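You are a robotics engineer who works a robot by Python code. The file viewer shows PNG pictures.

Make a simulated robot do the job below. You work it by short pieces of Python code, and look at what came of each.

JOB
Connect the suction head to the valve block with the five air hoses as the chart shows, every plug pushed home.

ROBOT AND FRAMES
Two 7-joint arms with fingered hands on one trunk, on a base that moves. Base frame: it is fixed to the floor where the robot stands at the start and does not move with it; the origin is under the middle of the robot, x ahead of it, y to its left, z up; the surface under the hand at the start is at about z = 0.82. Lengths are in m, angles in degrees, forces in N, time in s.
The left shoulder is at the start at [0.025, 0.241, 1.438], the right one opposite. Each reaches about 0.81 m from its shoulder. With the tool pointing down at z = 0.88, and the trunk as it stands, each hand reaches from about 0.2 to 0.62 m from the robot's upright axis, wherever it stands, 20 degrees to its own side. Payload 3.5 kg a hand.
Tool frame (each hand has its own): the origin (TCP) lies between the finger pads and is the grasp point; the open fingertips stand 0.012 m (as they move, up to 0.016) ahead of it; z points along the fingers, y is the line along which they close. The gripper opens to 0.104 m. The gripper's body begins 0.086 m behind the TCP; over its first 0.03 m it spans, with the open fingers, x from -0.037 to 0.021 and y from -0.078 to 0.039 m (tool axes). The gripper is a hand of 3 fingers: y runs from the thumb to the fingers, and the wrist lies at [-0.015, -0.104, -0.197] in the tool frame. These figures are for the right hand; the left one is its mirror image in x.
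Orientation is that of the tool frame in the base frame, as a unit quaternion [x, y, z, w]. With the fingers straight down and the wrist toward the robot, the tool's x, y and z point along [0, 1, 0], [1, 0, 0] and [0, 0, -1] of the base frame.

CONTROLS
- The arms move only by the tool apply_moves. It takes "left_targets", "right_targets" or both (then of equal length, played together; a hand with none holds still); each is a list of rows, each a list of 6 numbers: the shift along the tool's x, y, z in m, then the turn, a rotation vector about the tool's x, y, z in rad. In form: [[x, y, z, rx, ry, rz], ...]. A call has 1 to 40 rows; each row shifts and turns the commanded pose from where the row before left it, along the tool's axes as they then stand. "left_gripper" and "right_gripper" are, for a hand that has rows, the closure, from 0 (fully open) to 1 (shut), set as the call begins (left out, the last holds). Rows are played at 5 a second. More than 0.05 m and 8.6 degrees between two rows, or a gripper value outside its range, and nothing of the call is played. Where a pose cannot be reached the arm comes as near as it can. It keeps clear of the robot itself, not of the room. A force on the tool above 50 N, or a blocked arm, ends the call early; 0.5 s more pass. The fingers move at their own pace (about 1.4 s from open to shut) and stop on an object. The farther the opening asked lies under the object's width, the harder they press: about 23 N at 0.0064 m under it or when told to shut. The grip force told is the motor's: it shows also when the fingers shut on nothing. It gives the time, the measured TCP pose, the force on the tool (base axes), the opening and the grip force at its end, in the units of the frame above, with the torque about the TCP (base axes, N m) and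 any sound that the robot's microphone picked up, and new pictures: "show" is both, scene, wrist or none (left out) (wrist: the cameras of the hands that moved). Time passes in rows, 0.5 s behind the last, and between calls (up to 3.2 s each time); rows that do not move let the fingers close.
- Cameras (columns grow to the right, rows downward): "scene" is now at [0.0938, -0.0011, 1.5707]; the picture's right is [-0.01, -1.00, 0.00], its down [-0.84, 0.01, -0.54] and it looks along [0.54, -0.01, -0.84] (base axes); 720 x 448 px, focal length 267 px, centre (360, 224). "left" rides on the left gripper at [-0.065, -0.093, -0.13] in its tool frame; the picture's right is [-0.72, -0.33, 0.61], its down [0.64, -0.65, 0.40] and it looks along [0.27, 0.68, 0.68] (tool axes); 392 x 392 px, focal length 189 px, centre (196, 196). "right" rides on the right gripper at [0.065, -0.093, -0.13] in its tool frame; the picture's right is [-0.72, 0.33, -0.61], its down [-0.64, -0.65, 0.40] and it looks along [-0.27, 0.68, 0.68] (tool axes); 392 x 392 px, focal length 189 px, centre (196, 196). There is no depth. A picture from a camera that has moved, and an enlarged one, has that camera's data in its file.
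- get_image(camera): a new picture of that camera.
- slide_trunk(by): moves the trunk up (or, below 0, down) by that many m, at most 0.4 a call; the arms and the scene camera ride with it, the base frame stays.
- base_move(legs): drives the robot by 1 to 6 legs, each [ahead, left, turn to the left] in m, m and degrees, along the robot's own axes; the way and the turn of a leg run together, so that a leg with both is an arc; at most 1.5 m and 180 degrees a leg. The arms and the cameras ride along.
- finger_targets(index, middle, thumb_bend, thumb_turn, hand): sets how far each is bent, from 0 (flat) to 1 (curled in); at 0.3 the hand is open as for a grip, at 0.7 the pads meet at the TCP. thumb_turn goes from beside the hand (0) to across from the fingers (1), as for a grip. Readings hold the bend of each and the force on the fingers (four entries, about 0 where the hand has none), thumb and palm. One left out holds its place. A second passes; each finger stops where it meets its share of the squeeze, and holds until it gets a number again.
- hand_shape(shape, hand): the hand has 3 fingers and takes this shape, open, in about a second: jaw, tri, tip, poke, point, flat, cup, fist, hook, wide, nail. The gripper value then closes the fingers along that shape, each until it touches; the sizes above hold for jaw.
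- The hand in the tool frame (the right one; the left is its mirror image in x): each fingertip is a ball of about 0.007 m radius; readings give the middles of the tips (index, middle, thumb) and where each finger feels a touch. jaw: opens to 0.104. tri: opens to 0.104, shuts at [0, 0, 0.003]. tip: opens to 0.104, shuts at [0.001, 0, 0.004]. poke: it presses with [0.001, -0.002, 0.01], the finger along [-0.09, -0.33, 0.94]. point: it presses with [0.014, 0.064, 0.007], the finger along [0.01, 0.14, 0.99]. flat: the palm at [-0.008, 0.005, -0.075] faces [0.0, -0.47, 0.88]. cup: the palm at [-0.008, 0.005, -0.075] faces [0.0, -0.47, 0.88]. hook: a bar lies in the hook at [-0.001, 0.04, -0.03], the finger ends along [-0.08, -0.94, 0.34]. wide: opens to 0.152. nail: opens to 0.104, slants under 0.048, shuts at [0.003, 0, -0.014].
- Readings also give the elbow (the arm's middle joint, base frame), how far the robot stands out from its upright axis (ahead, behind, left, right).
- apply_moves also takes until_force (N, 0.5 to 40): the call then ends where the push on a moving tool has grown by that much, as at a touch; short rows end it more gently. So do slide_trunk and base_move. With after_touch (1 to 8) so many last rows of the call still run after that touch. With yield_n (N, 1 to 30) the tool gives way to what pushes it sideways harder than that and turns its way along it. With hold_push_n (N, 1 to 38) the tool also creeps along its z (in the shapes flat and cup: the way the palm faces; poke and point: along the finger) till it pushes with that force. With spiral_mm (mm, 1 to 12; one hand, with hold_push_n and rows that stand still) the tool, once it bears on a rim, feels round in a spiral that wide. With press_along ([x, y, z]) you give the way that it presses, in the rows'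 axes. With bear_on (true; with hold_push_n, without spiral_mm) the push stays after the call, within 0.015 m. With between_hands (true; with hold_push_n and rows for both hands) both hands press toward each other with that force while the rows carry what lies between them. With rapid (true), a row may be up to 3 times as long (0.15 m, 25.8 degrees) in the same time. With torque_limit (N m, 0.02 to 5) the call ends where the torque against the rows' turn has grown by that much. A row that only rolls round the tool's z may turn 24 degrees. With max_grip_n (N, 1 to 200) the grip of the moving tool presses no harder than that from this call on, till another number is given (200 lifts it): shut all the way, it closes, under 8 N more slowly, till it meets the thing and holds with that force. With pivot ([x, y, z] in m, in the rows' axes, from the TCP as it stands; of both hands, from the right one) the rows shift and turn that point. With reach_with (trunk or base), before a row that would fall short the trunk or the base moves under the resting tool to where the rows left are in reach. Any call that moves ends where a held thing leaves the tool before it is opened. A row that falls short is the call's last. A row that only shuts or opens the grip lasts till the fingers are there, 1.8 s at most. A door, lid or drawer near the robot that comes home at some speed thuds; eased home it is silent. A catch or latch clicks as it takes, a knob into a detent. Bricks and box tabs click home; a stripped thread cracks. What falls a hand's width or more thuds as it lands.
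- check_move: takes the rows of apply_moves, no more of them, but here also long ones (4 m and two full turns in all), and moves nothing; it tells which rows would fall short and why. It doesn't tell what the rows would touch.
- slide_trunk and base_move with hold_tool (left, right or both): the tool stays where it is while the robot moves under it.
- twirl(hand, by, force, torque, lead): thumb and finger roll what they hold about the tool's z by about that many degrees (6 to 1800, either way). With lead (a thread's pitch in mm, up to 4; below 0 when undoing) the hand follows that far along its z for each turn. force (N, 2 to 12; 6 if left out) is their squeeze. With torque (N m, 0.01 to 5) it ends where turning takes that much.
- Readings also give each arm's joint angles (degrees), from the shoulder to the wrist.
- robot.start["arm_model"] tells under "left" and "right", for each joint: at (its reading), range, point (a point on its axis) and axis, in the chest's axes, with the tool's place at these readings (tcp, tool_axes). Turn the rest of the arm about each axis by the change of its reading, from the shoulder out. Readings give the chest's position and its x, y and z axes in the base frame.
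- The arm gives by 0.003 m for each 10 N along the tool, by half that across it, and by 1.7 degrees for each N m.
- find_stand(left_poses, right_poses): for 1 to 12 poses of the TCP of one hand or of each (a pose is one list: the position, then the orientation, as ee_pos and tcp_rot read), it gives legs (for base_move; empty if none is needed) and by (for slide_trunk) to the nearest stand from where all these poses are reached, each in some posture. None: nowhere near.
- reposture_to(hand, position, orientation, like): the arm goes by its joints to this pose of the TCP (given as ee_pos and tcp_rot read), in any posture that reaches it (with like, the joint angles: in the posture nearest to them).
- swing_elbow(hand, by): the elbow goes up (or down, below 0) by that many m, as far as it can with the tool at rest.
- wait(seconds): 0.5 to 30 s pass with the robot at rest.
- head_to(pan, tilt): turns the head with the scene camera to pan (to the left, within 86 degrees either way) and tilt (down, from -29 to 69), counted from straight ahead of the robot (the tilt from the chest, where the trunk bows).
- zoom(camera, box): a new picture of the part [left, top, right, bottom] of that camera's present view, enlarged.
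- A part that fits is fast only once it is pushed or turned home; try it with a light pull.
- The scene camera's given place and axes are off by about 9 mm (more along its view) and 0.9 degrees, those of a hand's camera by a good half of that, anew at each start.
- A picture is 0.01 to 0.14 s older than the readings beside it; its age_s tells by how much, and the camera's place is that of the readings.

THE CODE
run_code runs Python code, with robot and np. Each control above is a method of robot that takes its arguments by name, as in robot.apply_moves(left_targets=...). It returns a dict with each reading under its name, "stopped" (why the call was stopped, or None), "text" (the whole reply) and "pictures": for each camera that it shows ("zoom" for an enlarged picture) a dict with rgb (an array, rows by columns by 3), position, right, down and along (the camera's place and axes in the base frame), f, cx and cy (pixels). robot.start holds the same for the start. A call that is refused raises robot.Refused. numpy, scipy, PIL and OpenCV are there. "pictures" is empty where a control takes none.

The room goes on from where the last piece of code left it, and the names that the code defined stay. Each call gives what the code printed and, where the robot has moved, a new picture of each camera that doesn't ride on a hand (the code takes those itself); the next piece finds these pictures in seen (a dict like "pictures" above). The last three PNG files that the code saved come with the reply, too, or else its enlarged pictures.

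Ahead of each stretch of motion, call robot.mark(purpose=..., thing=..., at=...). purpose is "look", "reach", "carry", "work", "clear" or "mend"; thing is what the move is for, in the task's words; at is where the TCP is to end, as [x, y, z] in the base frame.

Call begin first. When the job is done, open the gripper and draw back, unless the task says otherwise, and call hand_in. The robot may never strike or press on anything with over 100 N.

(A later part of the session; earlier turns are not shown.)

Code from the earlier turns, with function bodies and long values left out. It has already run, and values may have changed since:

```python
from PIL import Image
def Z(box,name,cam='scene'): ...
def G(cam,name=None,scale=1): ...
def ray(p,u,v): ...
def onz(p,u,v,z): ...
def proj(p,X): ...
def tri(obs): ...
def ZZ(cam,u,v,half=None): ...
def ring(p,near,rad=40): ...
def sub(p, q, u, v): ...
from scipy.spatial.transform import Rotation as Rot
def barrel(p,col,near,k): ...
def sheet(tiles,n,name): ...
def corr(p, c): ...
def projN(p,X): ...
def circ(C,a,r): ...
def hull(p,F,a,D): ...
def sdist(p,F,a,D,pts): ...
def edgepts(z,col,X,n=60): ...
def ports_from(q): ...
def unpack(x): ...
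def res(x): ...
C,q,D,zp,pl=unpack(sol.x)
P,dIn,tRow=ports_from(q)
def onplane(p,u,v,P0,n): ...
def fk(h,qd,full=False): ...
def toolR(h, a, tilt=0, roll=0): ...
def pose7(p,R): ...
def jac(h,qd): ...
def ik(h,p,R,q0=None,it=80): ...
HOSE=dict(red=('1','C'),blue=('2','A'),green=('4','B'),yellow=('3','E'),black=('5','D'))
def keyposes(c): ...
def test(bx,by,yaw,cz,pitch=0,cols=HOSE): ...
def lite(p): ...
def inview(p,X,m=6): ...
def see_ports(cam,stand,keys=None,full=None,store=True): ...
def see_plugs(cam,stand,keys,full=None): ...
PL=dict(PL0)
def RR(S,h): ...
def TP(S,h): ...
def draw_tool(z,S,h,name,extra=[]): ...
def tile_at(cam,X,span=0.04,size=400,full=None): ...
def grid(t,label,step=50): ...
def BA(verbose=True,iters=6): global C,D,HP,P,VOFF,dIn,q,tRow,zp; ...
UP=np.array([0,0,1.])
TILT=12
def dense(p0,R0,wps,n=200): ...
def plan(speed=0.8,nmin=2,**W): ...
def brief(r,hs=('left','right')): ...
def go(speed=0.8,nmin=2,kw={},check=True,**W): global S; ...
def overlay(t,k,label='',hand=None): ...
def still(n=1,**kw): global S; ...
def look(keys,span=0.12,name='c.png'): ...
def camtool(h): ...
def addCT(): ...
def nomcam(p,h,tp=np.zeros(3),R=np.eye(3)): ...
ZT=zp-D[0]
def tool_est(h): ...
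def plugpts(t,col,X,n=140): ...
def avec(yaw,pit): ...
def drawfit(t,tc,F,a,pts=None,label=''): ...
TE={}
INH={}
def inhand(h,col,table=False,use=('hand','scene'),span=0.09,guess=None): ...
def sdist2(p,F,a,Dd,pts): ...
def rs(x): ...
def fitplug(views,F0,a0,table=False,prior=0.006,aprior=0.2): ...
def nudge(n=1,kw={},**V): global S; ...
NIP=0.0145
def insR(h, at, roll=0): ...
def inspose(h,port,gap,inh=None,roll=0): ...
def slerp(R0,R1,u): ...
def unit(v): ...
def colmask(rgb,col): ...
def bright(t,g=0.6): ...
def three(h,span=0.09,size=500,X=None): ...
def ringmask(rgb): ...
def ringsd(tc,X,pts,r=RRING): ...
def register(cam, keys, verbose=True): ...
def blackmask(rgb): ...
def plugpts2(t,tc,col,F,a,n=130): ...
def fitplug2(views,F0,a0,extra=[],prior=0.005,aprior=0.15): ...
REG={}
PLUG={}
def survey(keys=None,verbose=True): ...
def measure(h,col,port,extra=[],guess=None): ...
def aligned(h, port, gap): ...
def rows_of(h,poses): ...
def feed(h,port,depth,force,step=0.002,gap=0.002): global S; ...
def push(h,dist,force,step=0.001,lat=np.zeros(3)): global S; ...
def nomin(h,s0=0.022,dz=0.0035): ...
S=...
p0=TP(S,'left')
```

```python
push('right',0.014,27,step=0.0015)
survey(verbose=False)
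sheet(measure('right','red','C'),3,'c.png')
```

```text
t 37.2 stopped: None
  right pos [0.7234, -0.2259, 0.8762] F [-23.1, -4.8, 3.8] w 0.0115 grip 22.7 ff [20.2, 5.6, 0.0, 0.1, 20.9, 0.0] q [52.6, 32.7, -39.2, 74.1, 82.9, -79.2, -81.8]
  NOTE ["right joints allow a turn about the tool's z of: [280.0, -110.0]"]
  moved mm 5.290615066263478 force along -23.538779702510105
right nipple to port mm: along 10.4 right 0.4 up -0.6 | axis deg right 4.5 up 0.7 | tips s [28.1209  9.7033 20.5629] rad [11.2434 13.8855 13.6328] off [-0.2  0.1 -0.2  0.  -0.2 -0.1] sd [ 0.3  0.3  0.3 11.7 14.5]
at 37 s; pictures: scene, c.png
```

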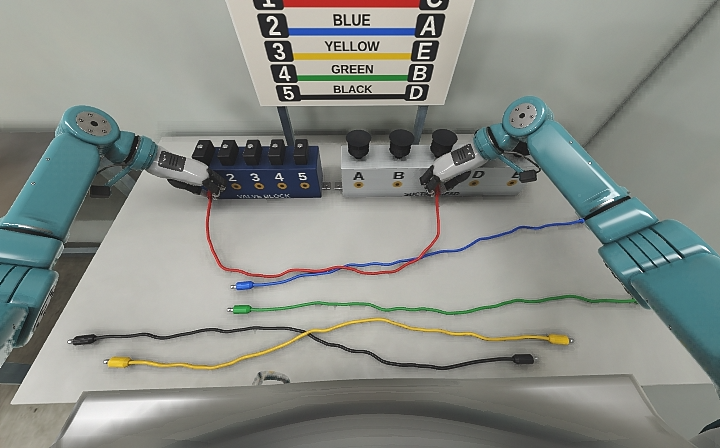

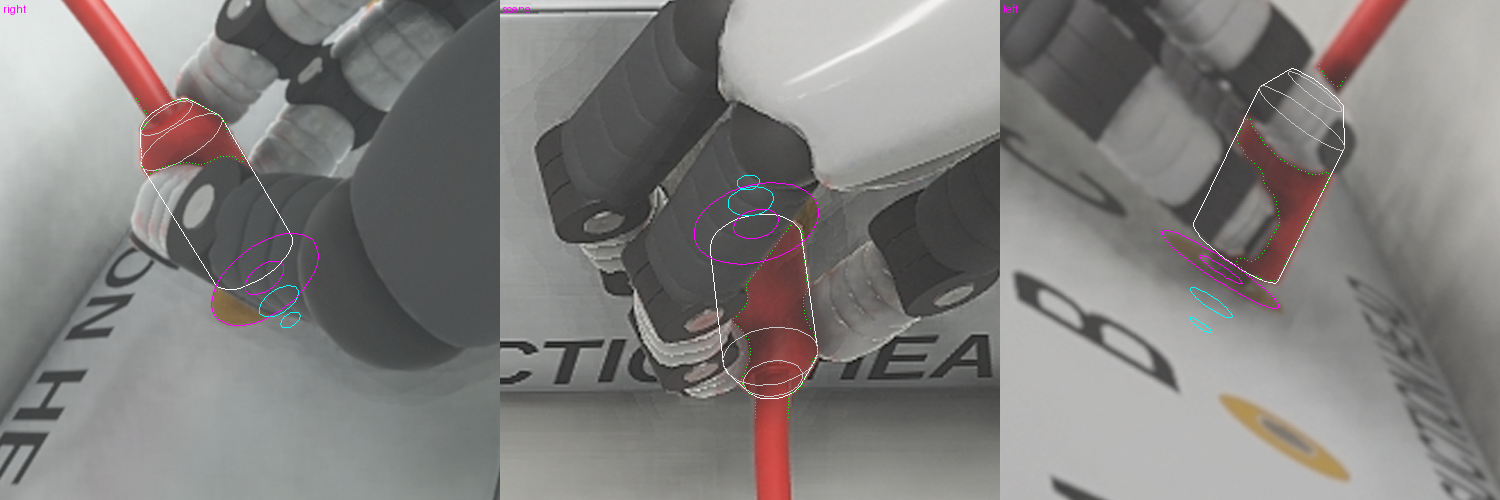

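```python
print(S['right_moment'])
push('right',0.003,10,step=0.001,lat=0.002*tRow+0.0013*UP)
print(S['right_moment'])
survey(verbose=False)
sheet(measure('right','red','C'),3,'c.png')
```

```text
[0.0, 0.13, 0.16]
t 38.1 stopped: None
  right pos [0.7302, -0.2272, 0.8777] F [-17.6, -1.9, 3.1] w 0.0117 grip 23.1 ff [14.4, 12.4, 0.1, 0.1, 20.5, 0.0] q [53.4, 32.2, -39.1, 72.4, 82.9, -79.3, -82.7]
  NOTE ["right joints allow a turn about the tool's z of: [280.0, -110.0]"]
  moved mm 6.559187040255431 force along -17.694681910225516
[0.01, 0.07, 0.13]
right nipple to port mm: along 13.2 right 0.2 up -0.6 | axis deg right 2.0 up 0.6 | tips s [23.0696  5.1624 19.0186] rad [12.7175 13.6517 13.9263] off [-0.2  0.1 -0.3  0.1 -0.3 -0.1] sd [ 0.3  0.3  0.3 11.5 11.3]
at 38 s; pictures: scene, c.png
```

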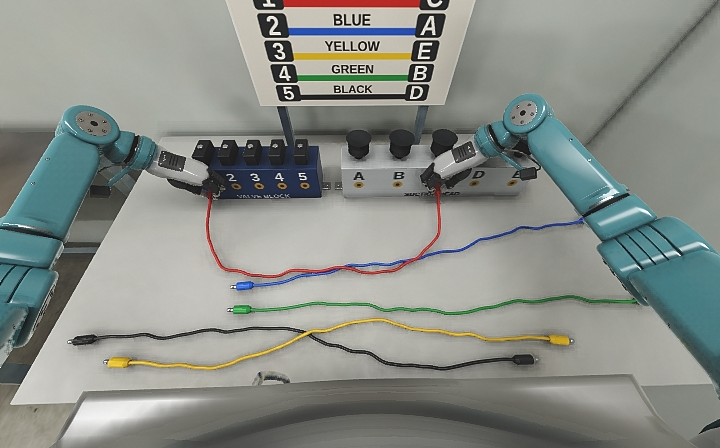

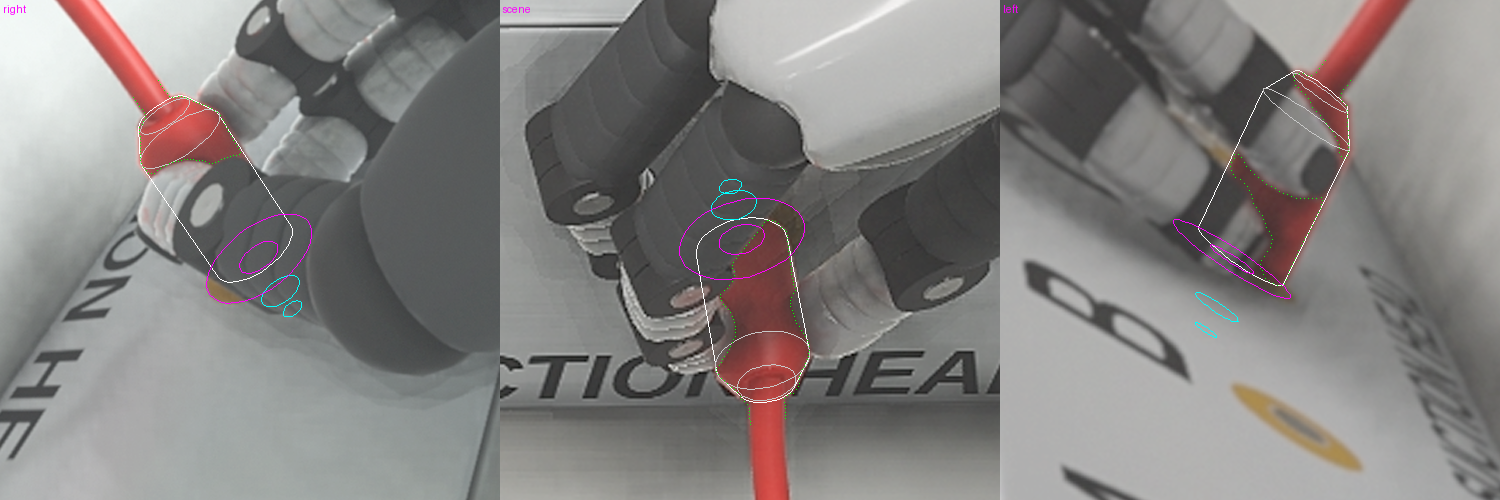

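```python
def regrip(h,port,s0=0.023):
    global S
    F,a=PLUG[h]; Ft,at=nomin(h,s0); Rg=toolR(h,dIn,TILT)
    pg=P[port]+((F-P[port])@dIn)*dIn-Rg@Ft+(TP(S,h)-TE[h][0])
    robot.mark(purpose='mend',thing='plug in port '+port,at=list(map(float,pg)))
    p0,R0=TP(S,h),RR(S,h); f=np.array(S[h+'_wrist_force'])@dIn; pe=pg+f*(0.00039*dIn-0.0001*UP)
    S=robot.apply_moves(**{h+'_targets':rows_of(h,[(p0+(pe-p0)*0.3,R0),(p0+(pe-p0)*0.6,slerp(R0,Rg,0.3)),(p0+(pe-p0)*0.85,slerp(R0,Rg,0.7)),(pe,Rg)]),h+'_gripper':0.76}); brief(S,[h])
    print('  left to go',(pg-TP(S,h))*1000,np.degrees(Rot.from_matrix(Rg@RR(S,h).T).as_rotvec()))
    tp,R=tool_est(h); INH[h]=(R.T@(F-tp),R.T@a)
def tipsrel(h):
    F,a=PLUG[h]; tp,R=TE[h]; rel=tp+np.array(S[h+'_fingertips'])@R.T-F; rr=rel-np.outer(rel@a,a)
    print('  tips right',rr@tRow*1000,'up',rr[:,2]*1000)
regrip('right','C')
survey(verbose=False)
sheet(measure('right','red','C'),3,'c.png'); tipsrel('right')
```

```text
t 39.4 stopped: None
  right pos [0.7187, -0.23, 0.8754] F [0.0, -0.6, -0.1] w 0.0233 grip 0.1 ff [0.1, 0.0, 0.0, 0.0, 0.0, 0.0] q [48.2, 35.6, -37.8, 82.3, 78.8, -73.6, -70.2]
  NOTE ["right joints allow a turn about the tool's z of: [220.0, -130.0]", 'heard: snap']
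  left to go [ 1.0726  2.1744 -2.03  ] [-0.3348  0.7465  0.6607]
right nipple to port mm: along 13.1 right 0.4 up -1.0 | axis deg right 1.9 up 0.5 | tips s [30.3406 13.334  25.0643] rad [17.2323 18.4261 22.7708] off [-0.2 -0.1 -0.   0.  -0.2  0.1] sd [ 0.3  0.3  0.3 10.2 11. ]
  tips right [-17.2201 -17.8749  22.564 ] up [0.3359 4.4403 2.9669]
at 39 s; pictures: scene, c.png
```

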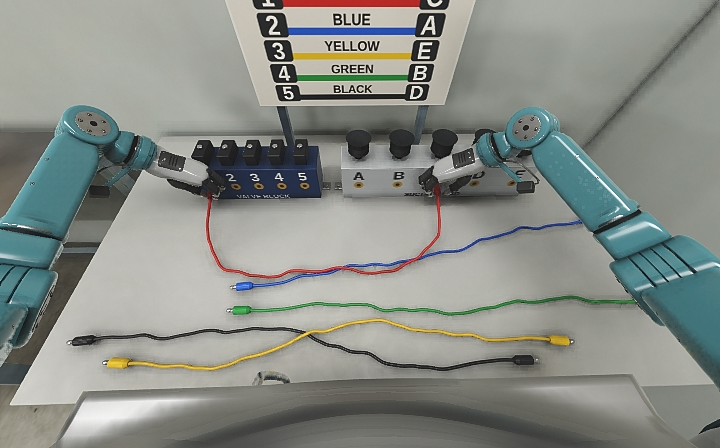

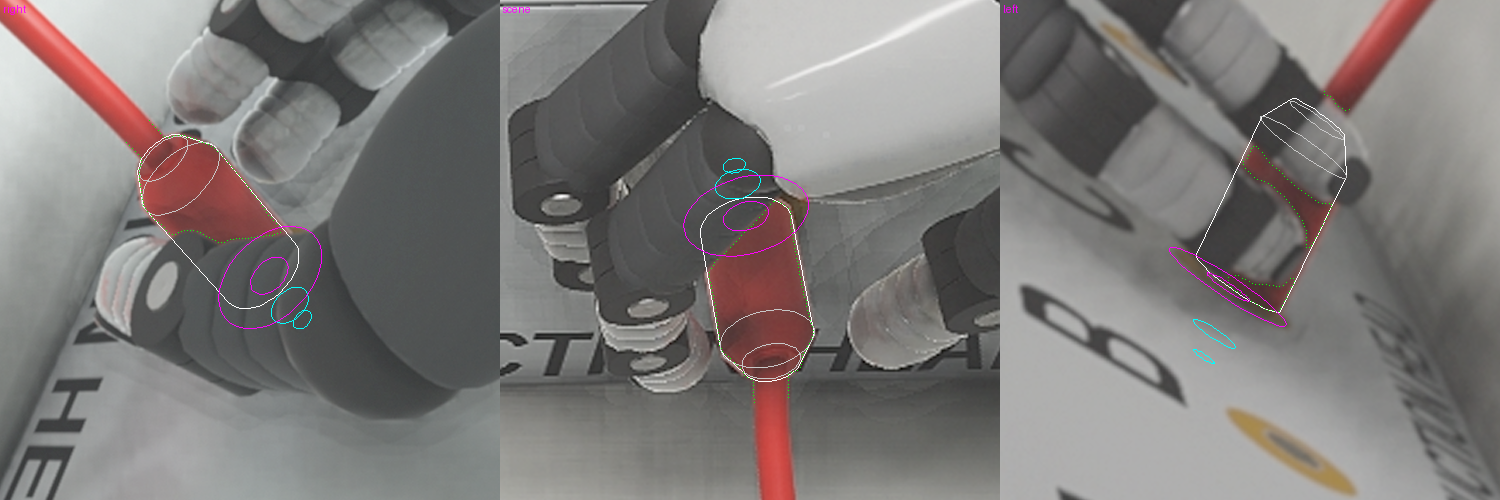

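```python
robot.mark(purpose='work',thing='red plug in suction head port C',at=list(map(float,TP(S,'right')+0.002*dIn)))
nudge(right=-0.0023*tRow-0.002*UP+0.0015*dIn)
still(1,right_gripper=1.0); print(S['right_moment'])
push('right',0.011,22,step=0.0015,lat=0.0012*tRow+0.0008*UP); print(S['right_moment'])
survey(verbose=False)
sheet(measure('right','red','C'),3,'c.png'); tipsrel('right')
```

```text
t 40.0 stopped: None
  right pos [0.7212, -0.2266, 0.8719] F [0.4, 0.5, -0.1] w 0.0238 grip 0.1 ff [0.0, 0.0, 0.0, 0.0, 0.1, 0.0] q [48.4, 35.1, -38.0, 81.5, 78.6, -73.5, -70.5]
  NOTE ["right joints allow a turn about the tool's z of: [220.0, -130.0]"]
t 41.4 stopped: None
  right pos [0.7202, -0.2265, 0.8735] F [-0.7, 0.5, 0.5] w 0.0113 grip 23.3 ff [14.6, 6.9, 0.1, 0.0, 20.2, 0.1] q [48.4, 35.1, -38.0, 81.6, 78.7, -73.5, -70.5]
  NOTE ["right joints allow a turn about the tool's z of: [220.0, -130.0]"]
[-0.05, 0.02, 0.03]
t 43.4 stopped: None
  right pos [0.7253, -0.2261, 0.8736] F [-18.8, -2.4, 0.9] w 0.0112 grip 23.1 ff [17.2, 8.7, 0.1, 0.1, 22.4, 0.0] q [49.8, 33.9, -38.3, 78.7, 79.1, -74.6, -71.8]
  NOTE ["right joints allow a turn about the tool's z of: [270.0, -120.0]"]
  moved mm 5.1069028356783654 force along -18.95165740665715
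[-0.01, 0.04, 0.11]
right nipple to port mm: along 14.5 right 0.6 up 0.2 | axis deg right 3.1 up 1.6 | tips s [27.1317  7.8151 20.1478] rad [11.5491 13.3073 13.7801] off [-0.2  0.2 -0.3  0.1 -0.2 -0.1] sd [ 0.3  0.3  0.3 10.5 16.5]
  tips right [-11.4684 -13.0799  13.4731] up [-1.1995  2.3672  2.7801]
at 43 s; pictures: scene, c.png
```

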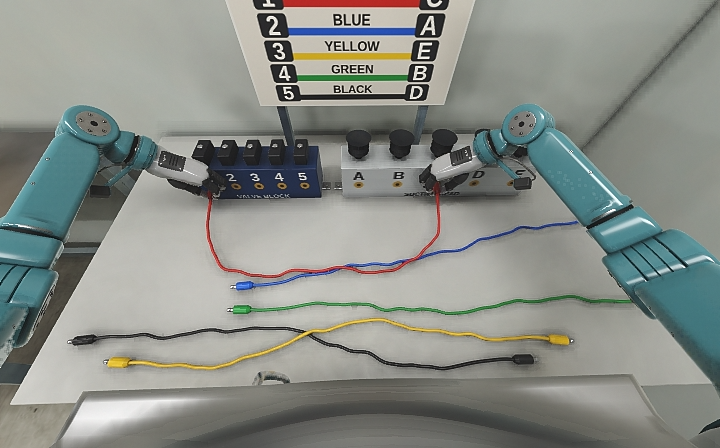

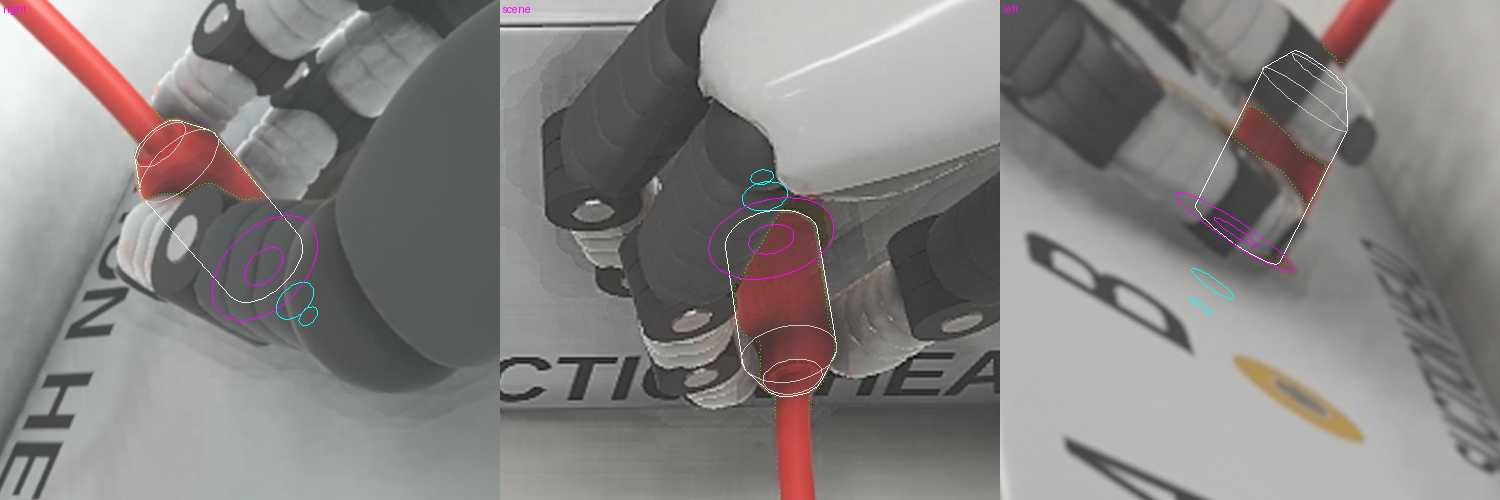

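```python
robot.mark(purpose='work',thing='light pull on the red plug in port C',at=list(map(float,TP(S,'right')-0.006*dIn)))
nudge(4,right=-0.0155*dIn-0.0012*tRow-0.0008*UP); print('pull N',np.array(S['right_wrist_force'])@dIn)
survey(verbose=False)
sheet(measure('right','red','C'),3,'c.png'); tipsrel('right')
scR=corr(G('scene'),REG['scene'])
def table_plug(k,cams_=('scene',),guess=None):
    F,a=guess or PL[k]; ts=[]
    for cam in cams_:
        full=G(cam)
        if inview(corr(full,C[cam]),F-0.016*a,8) is None: continue
        t=tile_at(cam,F-0.012*a,0.09,500,full); ts.append(nomcam(t,cam,*TE[cam]) if cam!='scene' else t)
    tcs=[corr(t,REG[t['cam']] if t['cam']=='scene' else C[t['cam']]) for t in ts]
    for it in range(2):
        views=[(tc,)+plugpts2(t,tc,k[:-1],F,a) for t,tc in zip(ts,tcs)]
        F,a,sd=fitplug([v for v in views if v[1] is not None],F,a,table=True)
    print(k,'F',F,'yaw %.1f'%np.degrees(np.arctan2(a[1],a[0])),'moved',(F-PL[k][0])*1000); PL[k]=(F,unit([a[0],a[1],0]))
    return [drawfit(bright(t,0.8),tc,F,a,v[1],t['cam']+' '+k) for t,tc,v in zip(ts,tcs,views)]
sheet(table_plug('blueL',('scene','left')),2,'b.png')
```

```text
t 44.7 stopped: None
  right pos [0.7194, -0.226, 0.8728] F [6.1, 0.8, -0.2] w 0.0106 grip 22.9 ff [13.0, 8.9, 0.1, 0.0, 21.1, 0.0] q [47.9, 35.4, -37.8, 82.3, 78.5, -73.3, -70.4]
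  NOTE ["right joints allow a turn about the tool's z of: [180.0, -130.0]"]
pull N 6.152109536577623
right nipple to port mm: along 14.1 right 0.4 up -1.4 | axis deg right 3.0 up -1.4 | tips s [29.5033 11.3947 22.3787] rad [11.1903 13.5521 13.1852] off [-0.2  0.  -0.1 -0.  -0.2  0. ] sd [ 0.3  0.3  0.3 11.9 15.4]
  tips right [-10.8275 -13.3943  13.0705] up [-2.7815  1.9205  1.6108]
blueL F [0.4501 0.1845 0.8287] yaw 102.4 moved [-0.6713  0.6621  0.2035]
at 45 s; pictures: scene, c.png, b.png
```

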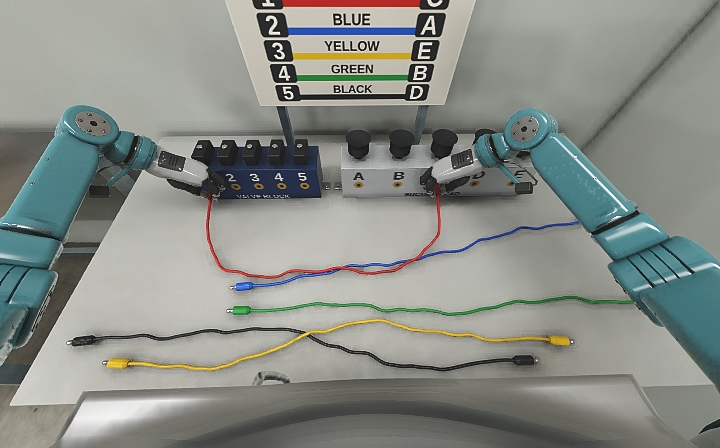

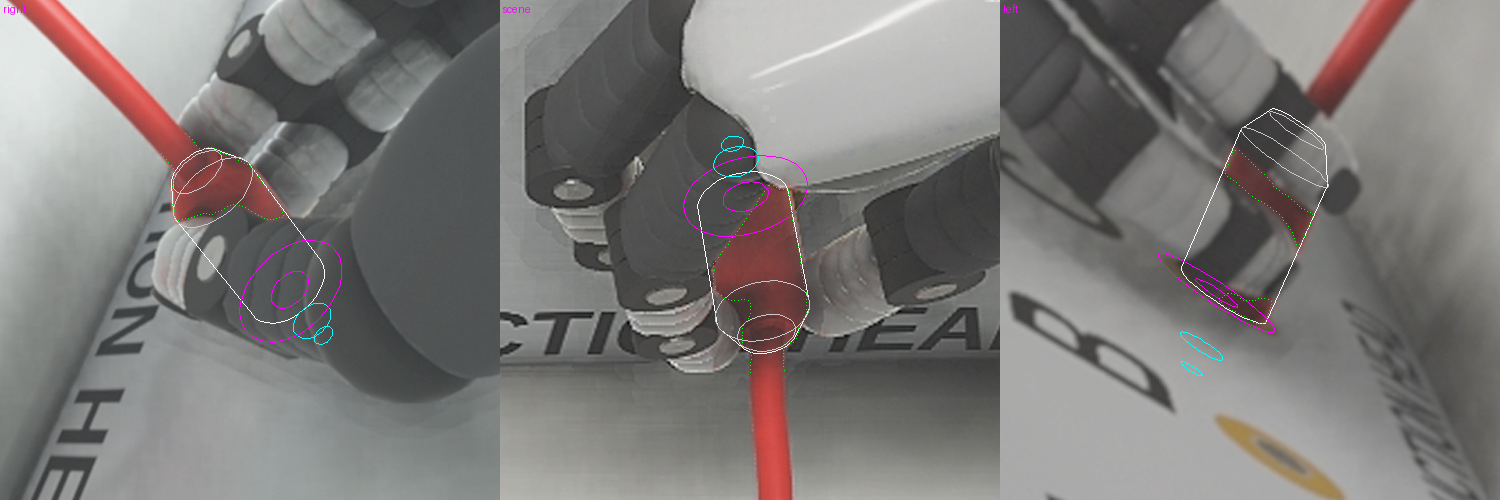

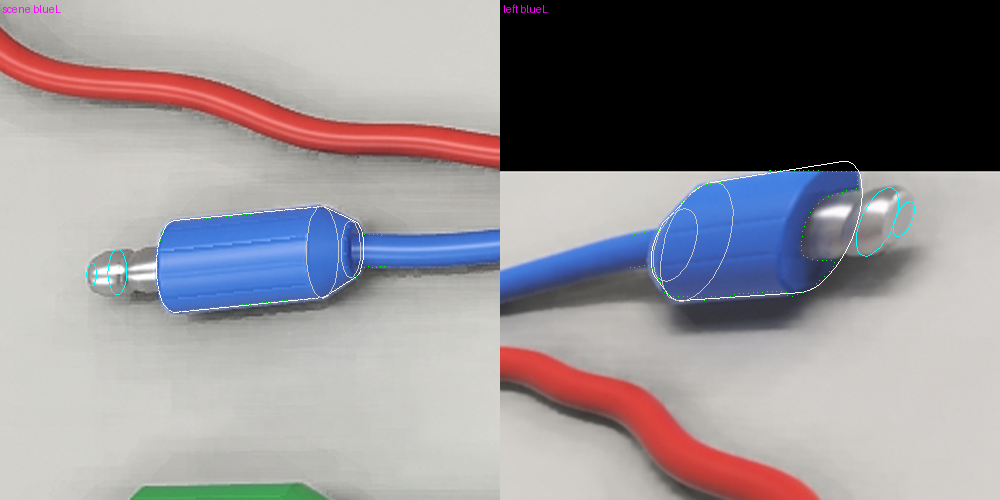

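```python
print(S['chest position'],S['chest axes'])
S0=0.0225
def grasp_pose(k,off=0.0,z=None):
    h='left' if k[-1]=='L' else 'right'; F,a=PL[k]; R=toolR(h,a,TILT); g=F-S0*a-off*R[:,1]; g[2]=ZT+0.0142 if z is None else z; return g,R
def chest(cz):
    u=(1.439-cz)/0.22; off=0.0063+u*0.0362; hd=np.radians(8)
    return np.array([0.1562+off*np.cos(hd),-0.1055+off*np.sin(hd),cz]),Rot.from_euler('ZY',[8,0.9+5.8*u],degrees=True).as_matrix()
for cz in(1.22,1.26,1.29,1.32):
    pc,Rc=chest(cz); out={}
    for c in['blue','green','yellow','black']:
        for h,s,pt in(('left','L',HOSE[c][0]),('right','R',HOSE[c][1])):
            for nm,(p,R) in((c+s,grasp_pose(c+s)),(pt,inspose(h,pt,-0.022,nomin(h)))):
                qd,e,pts=ik(h,Rc.T@(p-pc),Rc.T@R,q0=[20,35,-10,90,30,-60,0]); out[nm]=(round(e*1000),int(qd[3]))
    print(cz,out)
```

```text
[0.1995, -0.1005, 1.2194] [[0.9832, 0.1395, -0.1174], [-0.1404, 0.9901, 0.0003], [0.1163, 0.0162, 0.9931]]
1.22 {'blueL': (0, 139), '2': (0, 69), 'blueR': (0, 81), 'A': (0, 72), 'greenL': (23, 141), '4': (0, 77), 'greenR': (0, 110), 'B': (0, 78), 'yellowL': (4, 141), '3': (0, 74), 'yellowR': (33, 141), 'E': (0, 52), 'blackL': (0, 131), '5': (0, 78), 'blackR': (56, 141), 'D': (0, 69)}
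1.26 {'blueL': (0, 131), '2': (0, 61), 'blueR': (0, 73), 'A': (0, 64), 'greenL': (0, 137), '4': (0, 70), 'greenR': (0, 104), 'B': (0, 70), 'yellowL': (0, 134), '3': (0, 67), 'yellowR': (0, 140), 'E': (0, 40), 'blackL': (0, 124), '5': (0, 70), 'blackR': (18, 141), 'D': (0, 61)}
1.29 {'blueL': (0, 125), '2': (0, 53), 'blueR': (0, 66), 'A': (0, 57), 'greenL': (0, 131), '4': (0, 63), 'greenR': (0, 98), 'B': (0, 63), 'yellowL': (0, 128), '3': (0, 59), 'yellowR': (0, 134), 'E': (0, 24), 'blackL': (0, 118), '5': (0, 63), 'blackR': (0, 138), 'D': (0, 53)}
1.32 {'blueL': (0, 118), '2': (0, 42), 'blueR': (0, 57), 'A': (0, 47), 'greenL': (0, 124), '4': (0, 54), 'greenR': (0, 92), 'B': (0, 55), 'yellowL': (0, 122), '3': (0, 50), 'yellowR': (0, 127), 'E': (13, 20), 'blackL': (0, 112), '5': (0, 55), 'blackR': (0, 131), 'D': (0, 42)}
at 45 s; pictures: none, as the robot has not moved
```

```python
robot.mark(purpose='clear',thing='red hose',at=list(map(float,TP(S,'left')+0.065*UP)))
still(1,left_gripper=0.72,right_gripper=0.72)
S=robot.slide_trunk(by=0.065); brief(S); print(S['chest position'])
survey(keys=list('2345ABDE'))
tl=table_plug('greenL',('scene',))+table_plug('blueL',('scene',))+table_plug('greenR',('scene',))
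for k in '1C':
    tl.append(Image.fromarray(tile_at('scene',P[k]-0.012*dIn,0.09,500)['rgb']))
sheet(tl,3,'c.png')
```

```text
t 46.4 stopped: None
  left pos [0.6461, 0.3063, 0.8729] F [0.2, -0.1, -0.6] w 0.0285 grip 0.1 ff [0.0, 0.0, 0.0, 0.1, 0.0, 0.0] q [46.4, 40.1, -22.6, 66.8, 81.7, -85.5, -92.1]
  right pos [0.719, -0.2261, 0.8728] F [-0.9, -0.6, 1.1] w 0.0293 grip 0.1 ff [0.1, 0.0, 0.0, 0.0, 0.0, 0.1] q [48.0, 35.3, -37.8, 82.1, 78.5, -73.3, -70.5]
  NOTE ["left joints allow a turn about the tool's z of: [100.0, -290.0]", "right joints allow a turn about the tool's z of: [180.0, -130.0]"]
t 47.8 stopped: None
  left pos [0.6456, 0.3065, 0.9373] F [-0.6, -0.1, -0.1] w 0.0285 grip 0.0 ff [0.0, 0.1, 0.0, 0.1, 0.0, 0.0] q [46.6, 35.3, -18.0, 60.9, 75.8, -88.9, -95.1]
  right pos [0.7165, -0.2264, 0.9371] F [0.3, 0.3, 0.7] w 0.0297 grip 0.1 ff [0.0, 0.0, 0.1, 0.0, 0.0, 0.0] q [45.7, 31.3, -33.5, 78.1, 75.3, -76.6, -73.0]
[0.1841, -0.1019, 1.2827]
reg scene ['2', '3', '4', '5', 'A', 'B', 'D', 'E'] [ 0.0888 -0.0684  0.2632  0.1306  0.0781 -0.1755] 0.13
reg left ['2', '3', '4', '5', 'A', 'B', 'D', 'E'] [ 0.6562  0.7125 -0.2766 -0.0385  0.5083  0.1241] 0.13
reg right ['2', '3', '4', '5', 'A', 'B', 'D'] [-0.263   0.1251  0.4996 -0.1442 -1.648  -1.3523] 0.01
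greenL F [0.4035 0.1733 0.8286] yaw 97.9 moved [ 0.0123 -0.3976  0.086 ]
blueL F [0.4501 0.1846 0.8286] yaw 102.6 moved [-0.0133  0.0837 -0.1164]
greenR F [ 0.5189 -0.6585  0.8286] yaw -81.4 moved [-0.6013  0.0081  0.0928]
at 48 s; pictures: scene, c.png
```

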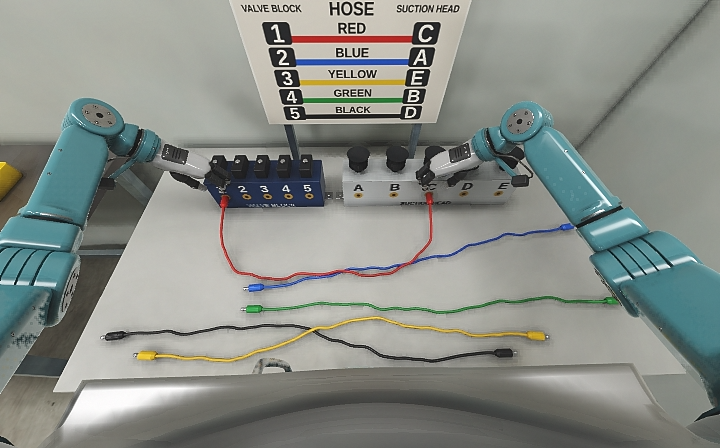

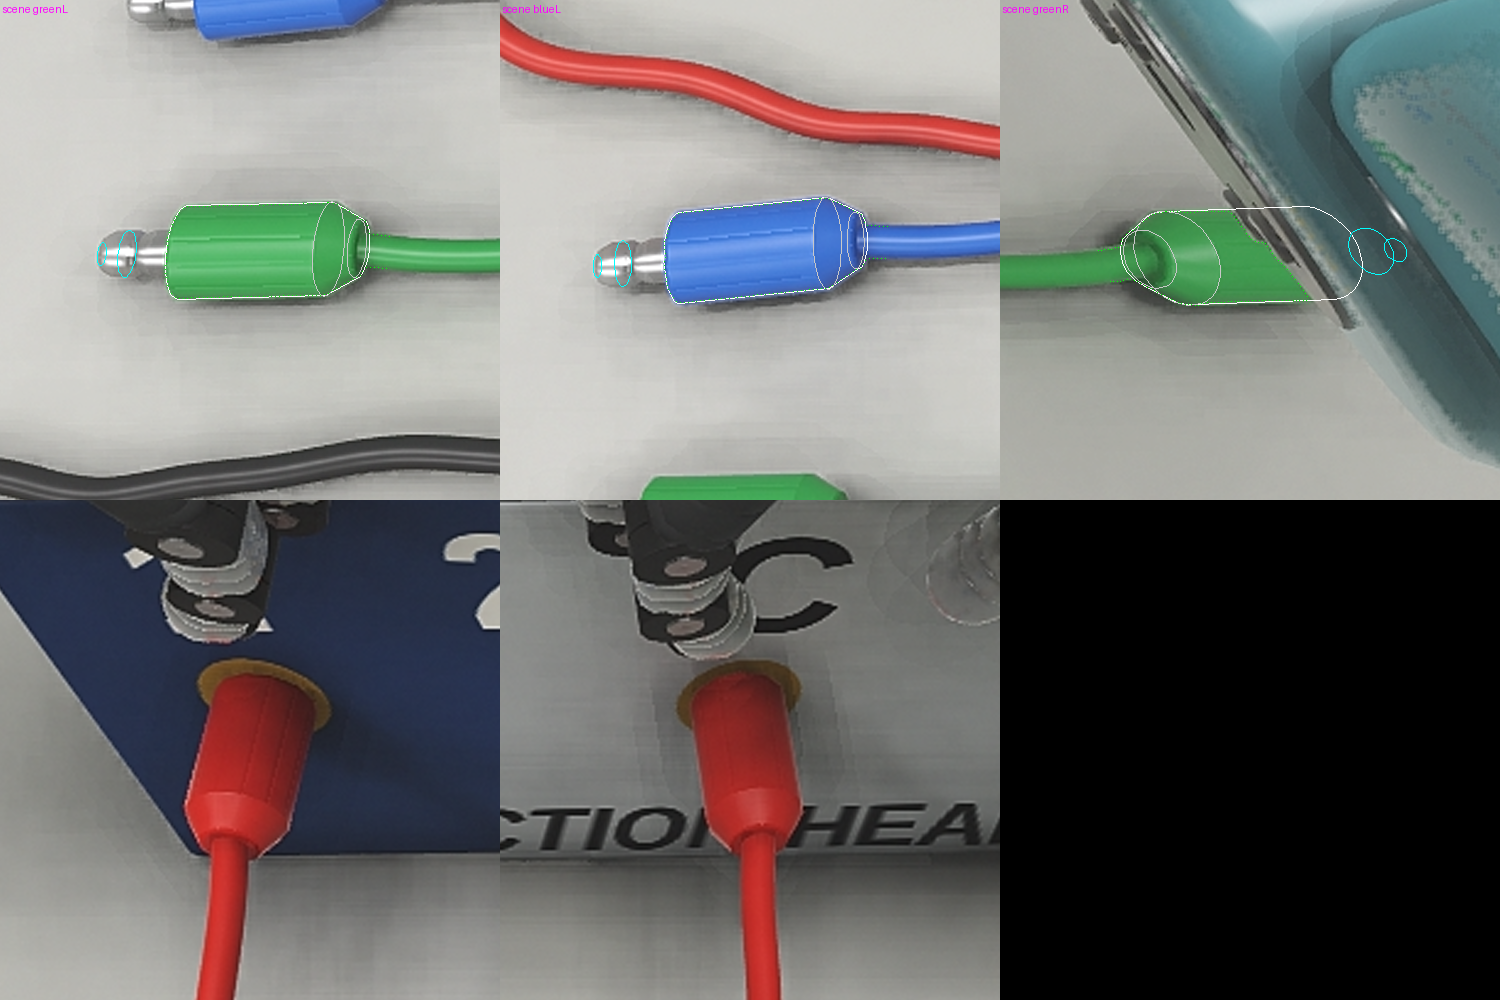

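```python
def reach_wps(h,k,off=0.0,zmid=0.93):
    g,R=grasp_pose(k,off,ZT+0.0175); p0,R0=TP(S,h),RR(S,h)
    w1=p0-0.045*dIn+0.1*(g-p0); w1[2]=max(p0[2],zmid-0.01)
    w2=g+0.18*(p0-g); w2[2]=0.895
    return [(w1,slerp(R0,R,0.15)),(w2,slerp(R0,R,0.9)),(g+0.02*UP,R),(g,R)]
Wl,Wr=reach_wps('left','greenL'),reach_wps('right','greenR')
robot.mark(purpose='reach',thing='green hose plugs',at=list(map(float,Wl[-1][0])))
go(left=Wl,right=Wr,speed=0.85); print(S['left_elbow'],S['right_elbow'])
def pregrasp_check(col,cams_=('hand','scene')):
    for h in('left','right'): TE[h]=tool_est(h)
    REG['scene']=register('scene',list(P),False); tl=[]; out={}
    for h,s in(('left','L'),('right','R')):
        k=col+s; tp,R=TE[h]; F,a=PL[k]
        # plug in the tool frame, from the hand's own camera and the known plug height
        t=nomcam(tile_at(h,F-0.012*a,0.09,500),h,tp,R); tc=corr(t,C[h]); pts,kk=plugpts2(t,tc,col,F,a)
        F2,a2,sd=fitplug([(tc,pts,kk)],F,a,table=True,prior=0.002,aprior=0.03)
        tl.append(drawfit(bright(t,0.8),tc,F2,a2,pts,h))
        t=tile_at('scene',F-0.012*a,0.09,500); tl.append(drawfit(bright(t,0.8),corr(t,REG['scene']),F,a,None,'scene (expected)'))
        print(k,'hand cam - expected mm: axial %.1f across %.1f'%((F2-F)@a*1000,(F2-F)@R[:,1]*1000))
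        Fm=(F+F2)/2; rel=tp+np.array(S[h+'_fingertips'])@R.T-Fm
        print('   tips s',-rel@a*1000,'across',rel@R[:,1]*1000,'up',rel[:,2]*1000)
        g=Fm-S0*a; g[2]=ZT+0.0142; out[h]=g-tp; print('   nudge',out[h]*1000)
    sheet(tl,2,'c.png'); return out
if S['stopped'] is None: ND=pregrasp_check('green')
```

```text
t 51.6 stopped: None
  left pos [0.4068, 0.1507, 0.8367] F [0.3, -0.1, -0.7] w 0.0285 grip 0.0 ff [0.0, 0.0, 0.1, 0.0, 0.0, 0.0] q [-26.3, 12.6, -17.9, 132.6, -22.7, -69.0, 20.1]
  right pos [0.5146, -0.638, 0.8404] F [0.7, -0.1, 0.1] w 0.0297 grip 0.0 ff [0.1, 0.0, 0.0, 0.0, 0.0, 0.1] q [-38.3, 43.7, 31.6, 100.1, 53.6, -39.7, -19.4]
  NOTE ["left joints allow a turn about the tool's z of: [300.0, -20.0]", "right joints allow a turn about the tool's z of: [260.0, -180.0]"]
  err left [ 0.1903 -0.3024 -1.3101] deg [ 0.2163 -0.1623 -0.0459]
  err right [-0.9352 -1.794   2.3899] deg [-0.0827  0.4094  0.0328]
[0.0362, 0.1751, 1.0126] [0.1477, -0.5695, 1.1124]
greenL hand cam - expected mm: axial -0.4 across -1.0
   tips s [27.3163 10.8619 21.3963] across [ 22.8972  21.5972 -22.5028] up [3.31   7.18   4.9353]
   nudge [-0.612  -0.2202 -2.2632]
greenR hand cam - expected mm: axial 0.3 across 0.2
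   tips s [25.8944 10.8024 19.5132] across [ 22.1813  21.6813 -22.6187] up [ 6.3948 10.4285  9.5403]
   nudge [ 0.472   1.1278 -5.6065]
at 52 s; pictures: scene, c.png
```

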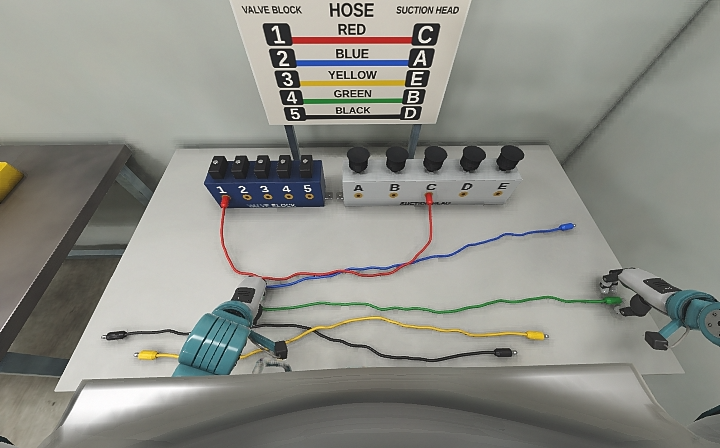

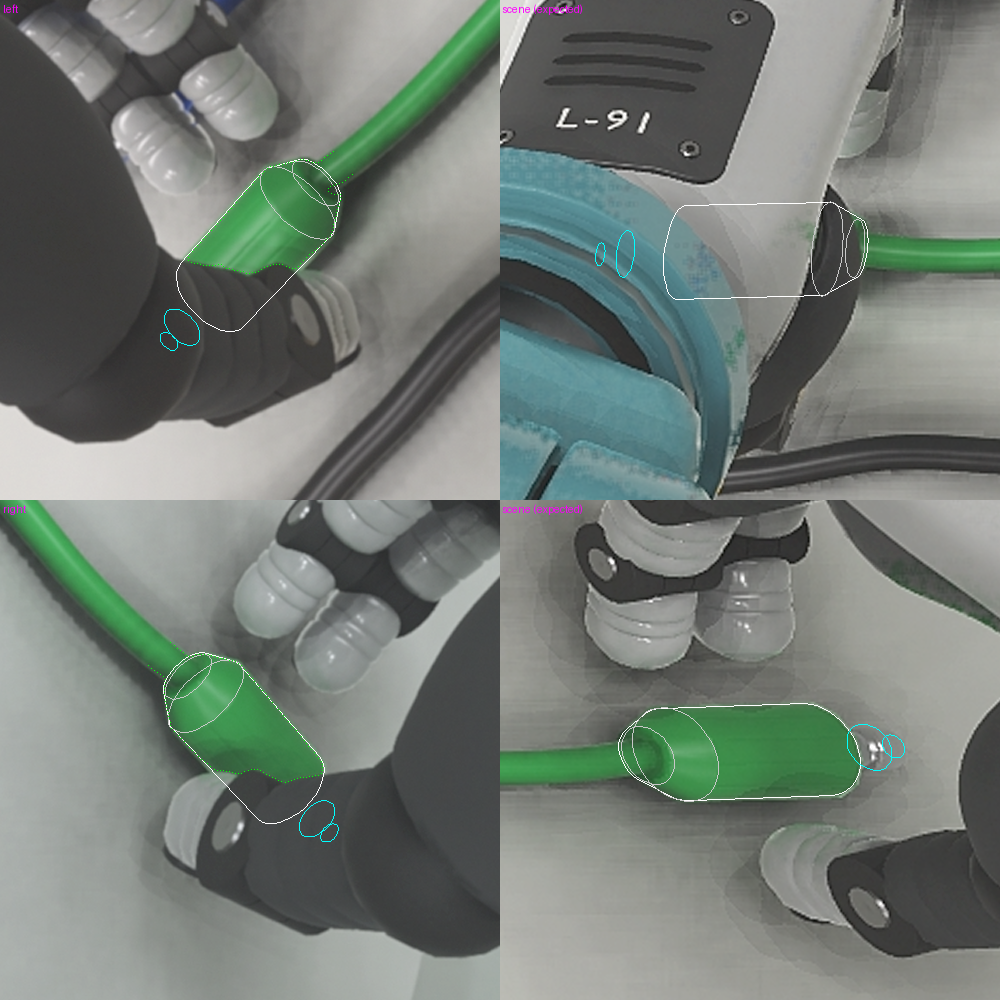

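```python
nudge(left=ND['left']-0.001*PL['greenL'][1],right=ND['right']-0.001*PL['greenR'][1])
still(2,left_gripper=1.0,right_gripper=1.0)
print(S['left_fingertips'],S['right_fingertips'])
def guess_in(h,yaw=-0.08):
    s=1 if h=='left' else -1; at=unit([s*0.978,yaw,0.208]); return at*0.0225+np.array([0,0,0.006]),at
def carry_wps(h,port,gap=0.009,zc=0.95,out=0.07):
    p1,R1=inspose(h,port,gap,guess_in(h)); p0,R0=TP(S,h),RR(S,h); pa=p1-out*dIn
    w1=p0+0.03*UP+0.03*(pa-p0); w2=p0+0.45*(pa-p0); w2[2]=zc; w3=p0+0.95*(pa-p0); w3[2]=p1[2]+0.6*(zc-p1[2])
    return [(w1,R0),(w2,slerp(R0,R1,0.45)),(w3,slerp(R0,R1,0.92)),(p1-0.02*dIn+0.006*UP,R1),(p1,R1)]
Wl,Wr=carry_wps('left','4',zc=0.94),carry_wps('right','B',zc=0.97)
rows,poses=plan(0.75,left=Wl,right=Wr); print(robot.check_move(**rows)['text'],len(rows['left_targets']))
look([('left',None),('right',None)],0.09)
```

```text
t 52.3 stopped: None
  left pos [0.4063, 0.1495, 0.8359] F [-0.1, -0.7, -0.1] w 0.0285 grip 0.1 ff [0.0, 0.2, 0.1, 0.0, 0.0, 0.0] q [-26.5, 12.4, -18.0, 132.3, -23.0, -68.6, 20.2]
  right pos [0.5147, -0.6337, 0.8355] F [0.4, 0.8, 0.0] w 0.0297 grip 0.0 ff [0.0, 0.0, 0.0, 0.0, 0.0, 0.0] q [-37.7, 43.2, 30.6, 99.7, 52.7, -39.2, -19.3]
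  NOTE ["left joints allow a turn about the tool's z of: [300.0, -20.0]", "right joints allow a turn about the tool's z of: [260.0, -180.0]"]
t 53.9 stopped: None
  left pos [0.4064, 0.1511, 0.8349] F [0.7, 1.0, 2.0] w 0.0088 grip 22.8 ff [11.0, 7.2, 0.0, 0.0, 19.6, 0.0] q [-26.5, 12.4, -18.0, 132.4, -23.0, -68.7, 20.2]
  right pos [0.5146, -0.6337, 0.8358] F [-0.3, -0.2, 1.6] w 0.0103 grip 15.9 ff [8.0, 4.9, 0.1, 0.1, 13.6, 0.1] q [-37.7, 43.3, 30.6, 99.7, 52.8, -39.2, -19.3]
  NOTE ["left joints allow a turn about the tool's z of: [300.0, -20.0]", "right joints allow a turn about the tool's z of: [260.0, -180.0]"]
[[-0.0063, 0.0111, 0.0044], [0.011, 0.0101, 0.0038], [-0.0011, -0.013, 0.002]] [[0.0048, 0.0094, 0.0043], [-0.0109, 0.0099, 0.0037], [0.0002, -0.0135, 0.0013]]
every row is in reach
left fingertips at the last pose, as now bent (base frame): [[0.641, 0.129, 0.87], [0.659, 0.131, 0.874], [0.645, 0.153, 0.873]]
right fingertips at the last pose, as now bent (base frame): [[0.679, -0.129, 0.871], [0.694, -0.125, 0.874], [0.688, -0.151, 0.874]] 21
at 54 s; pictures: scene, c.png
```

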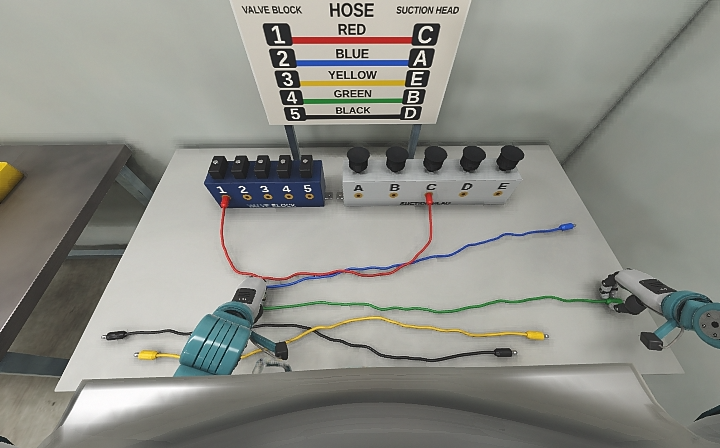

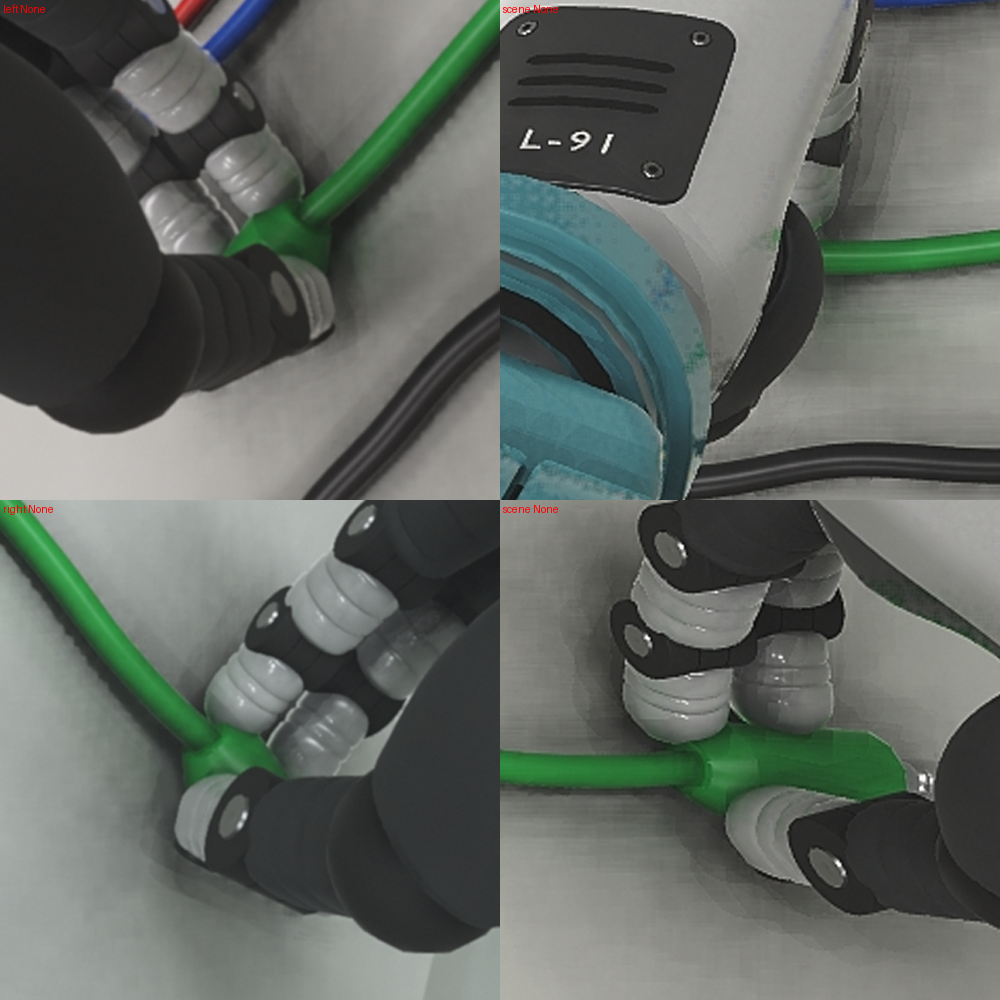

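```python
sheet(inhand('left','green',True,use=('hand',),guess=guess_in('left'))+inhand('right','green',True,guess=guess_in('right')),2,'c.png')
print(TE['left'][0],TE['right'][0])
```

```text
left green F [0.3976 0.1724 0.8286] a [-0.3415  0.9399 -0.    ] tool F [21.0744 -5.8612 11.4013] tool a [ 0.9553 -0.212   0.2059] sd [ 0.3791  0.3074  0.2026 61.2264  4.9959] 
   tips s(mm) [31.1891 14.5734 21.6062] radial [10.6443 14.2004 12.815 ] above [1.1049 5.3433 4.4863]
right green F [ 0.5143 -0.6595  0.8287] a [ 0.0299 -0.9996 -0.0019] tool F [-22.4337  -4.0069  12.1643] tool a [-0.9702 -0.1202  0.2106] sd [ 0.1572  0.1972  0.1802 10.2199  4.9087] 
   tips s(mm) [29.689  14.6441 23.1047] radial [10.0911 13.5507 13.6605] above [1.8115 5.7056 5.9354]
[0.4065 0.1504 0.8353] [ 0.5147 -0.6347  0.8358]
at 54 s; pictures: c.png
```

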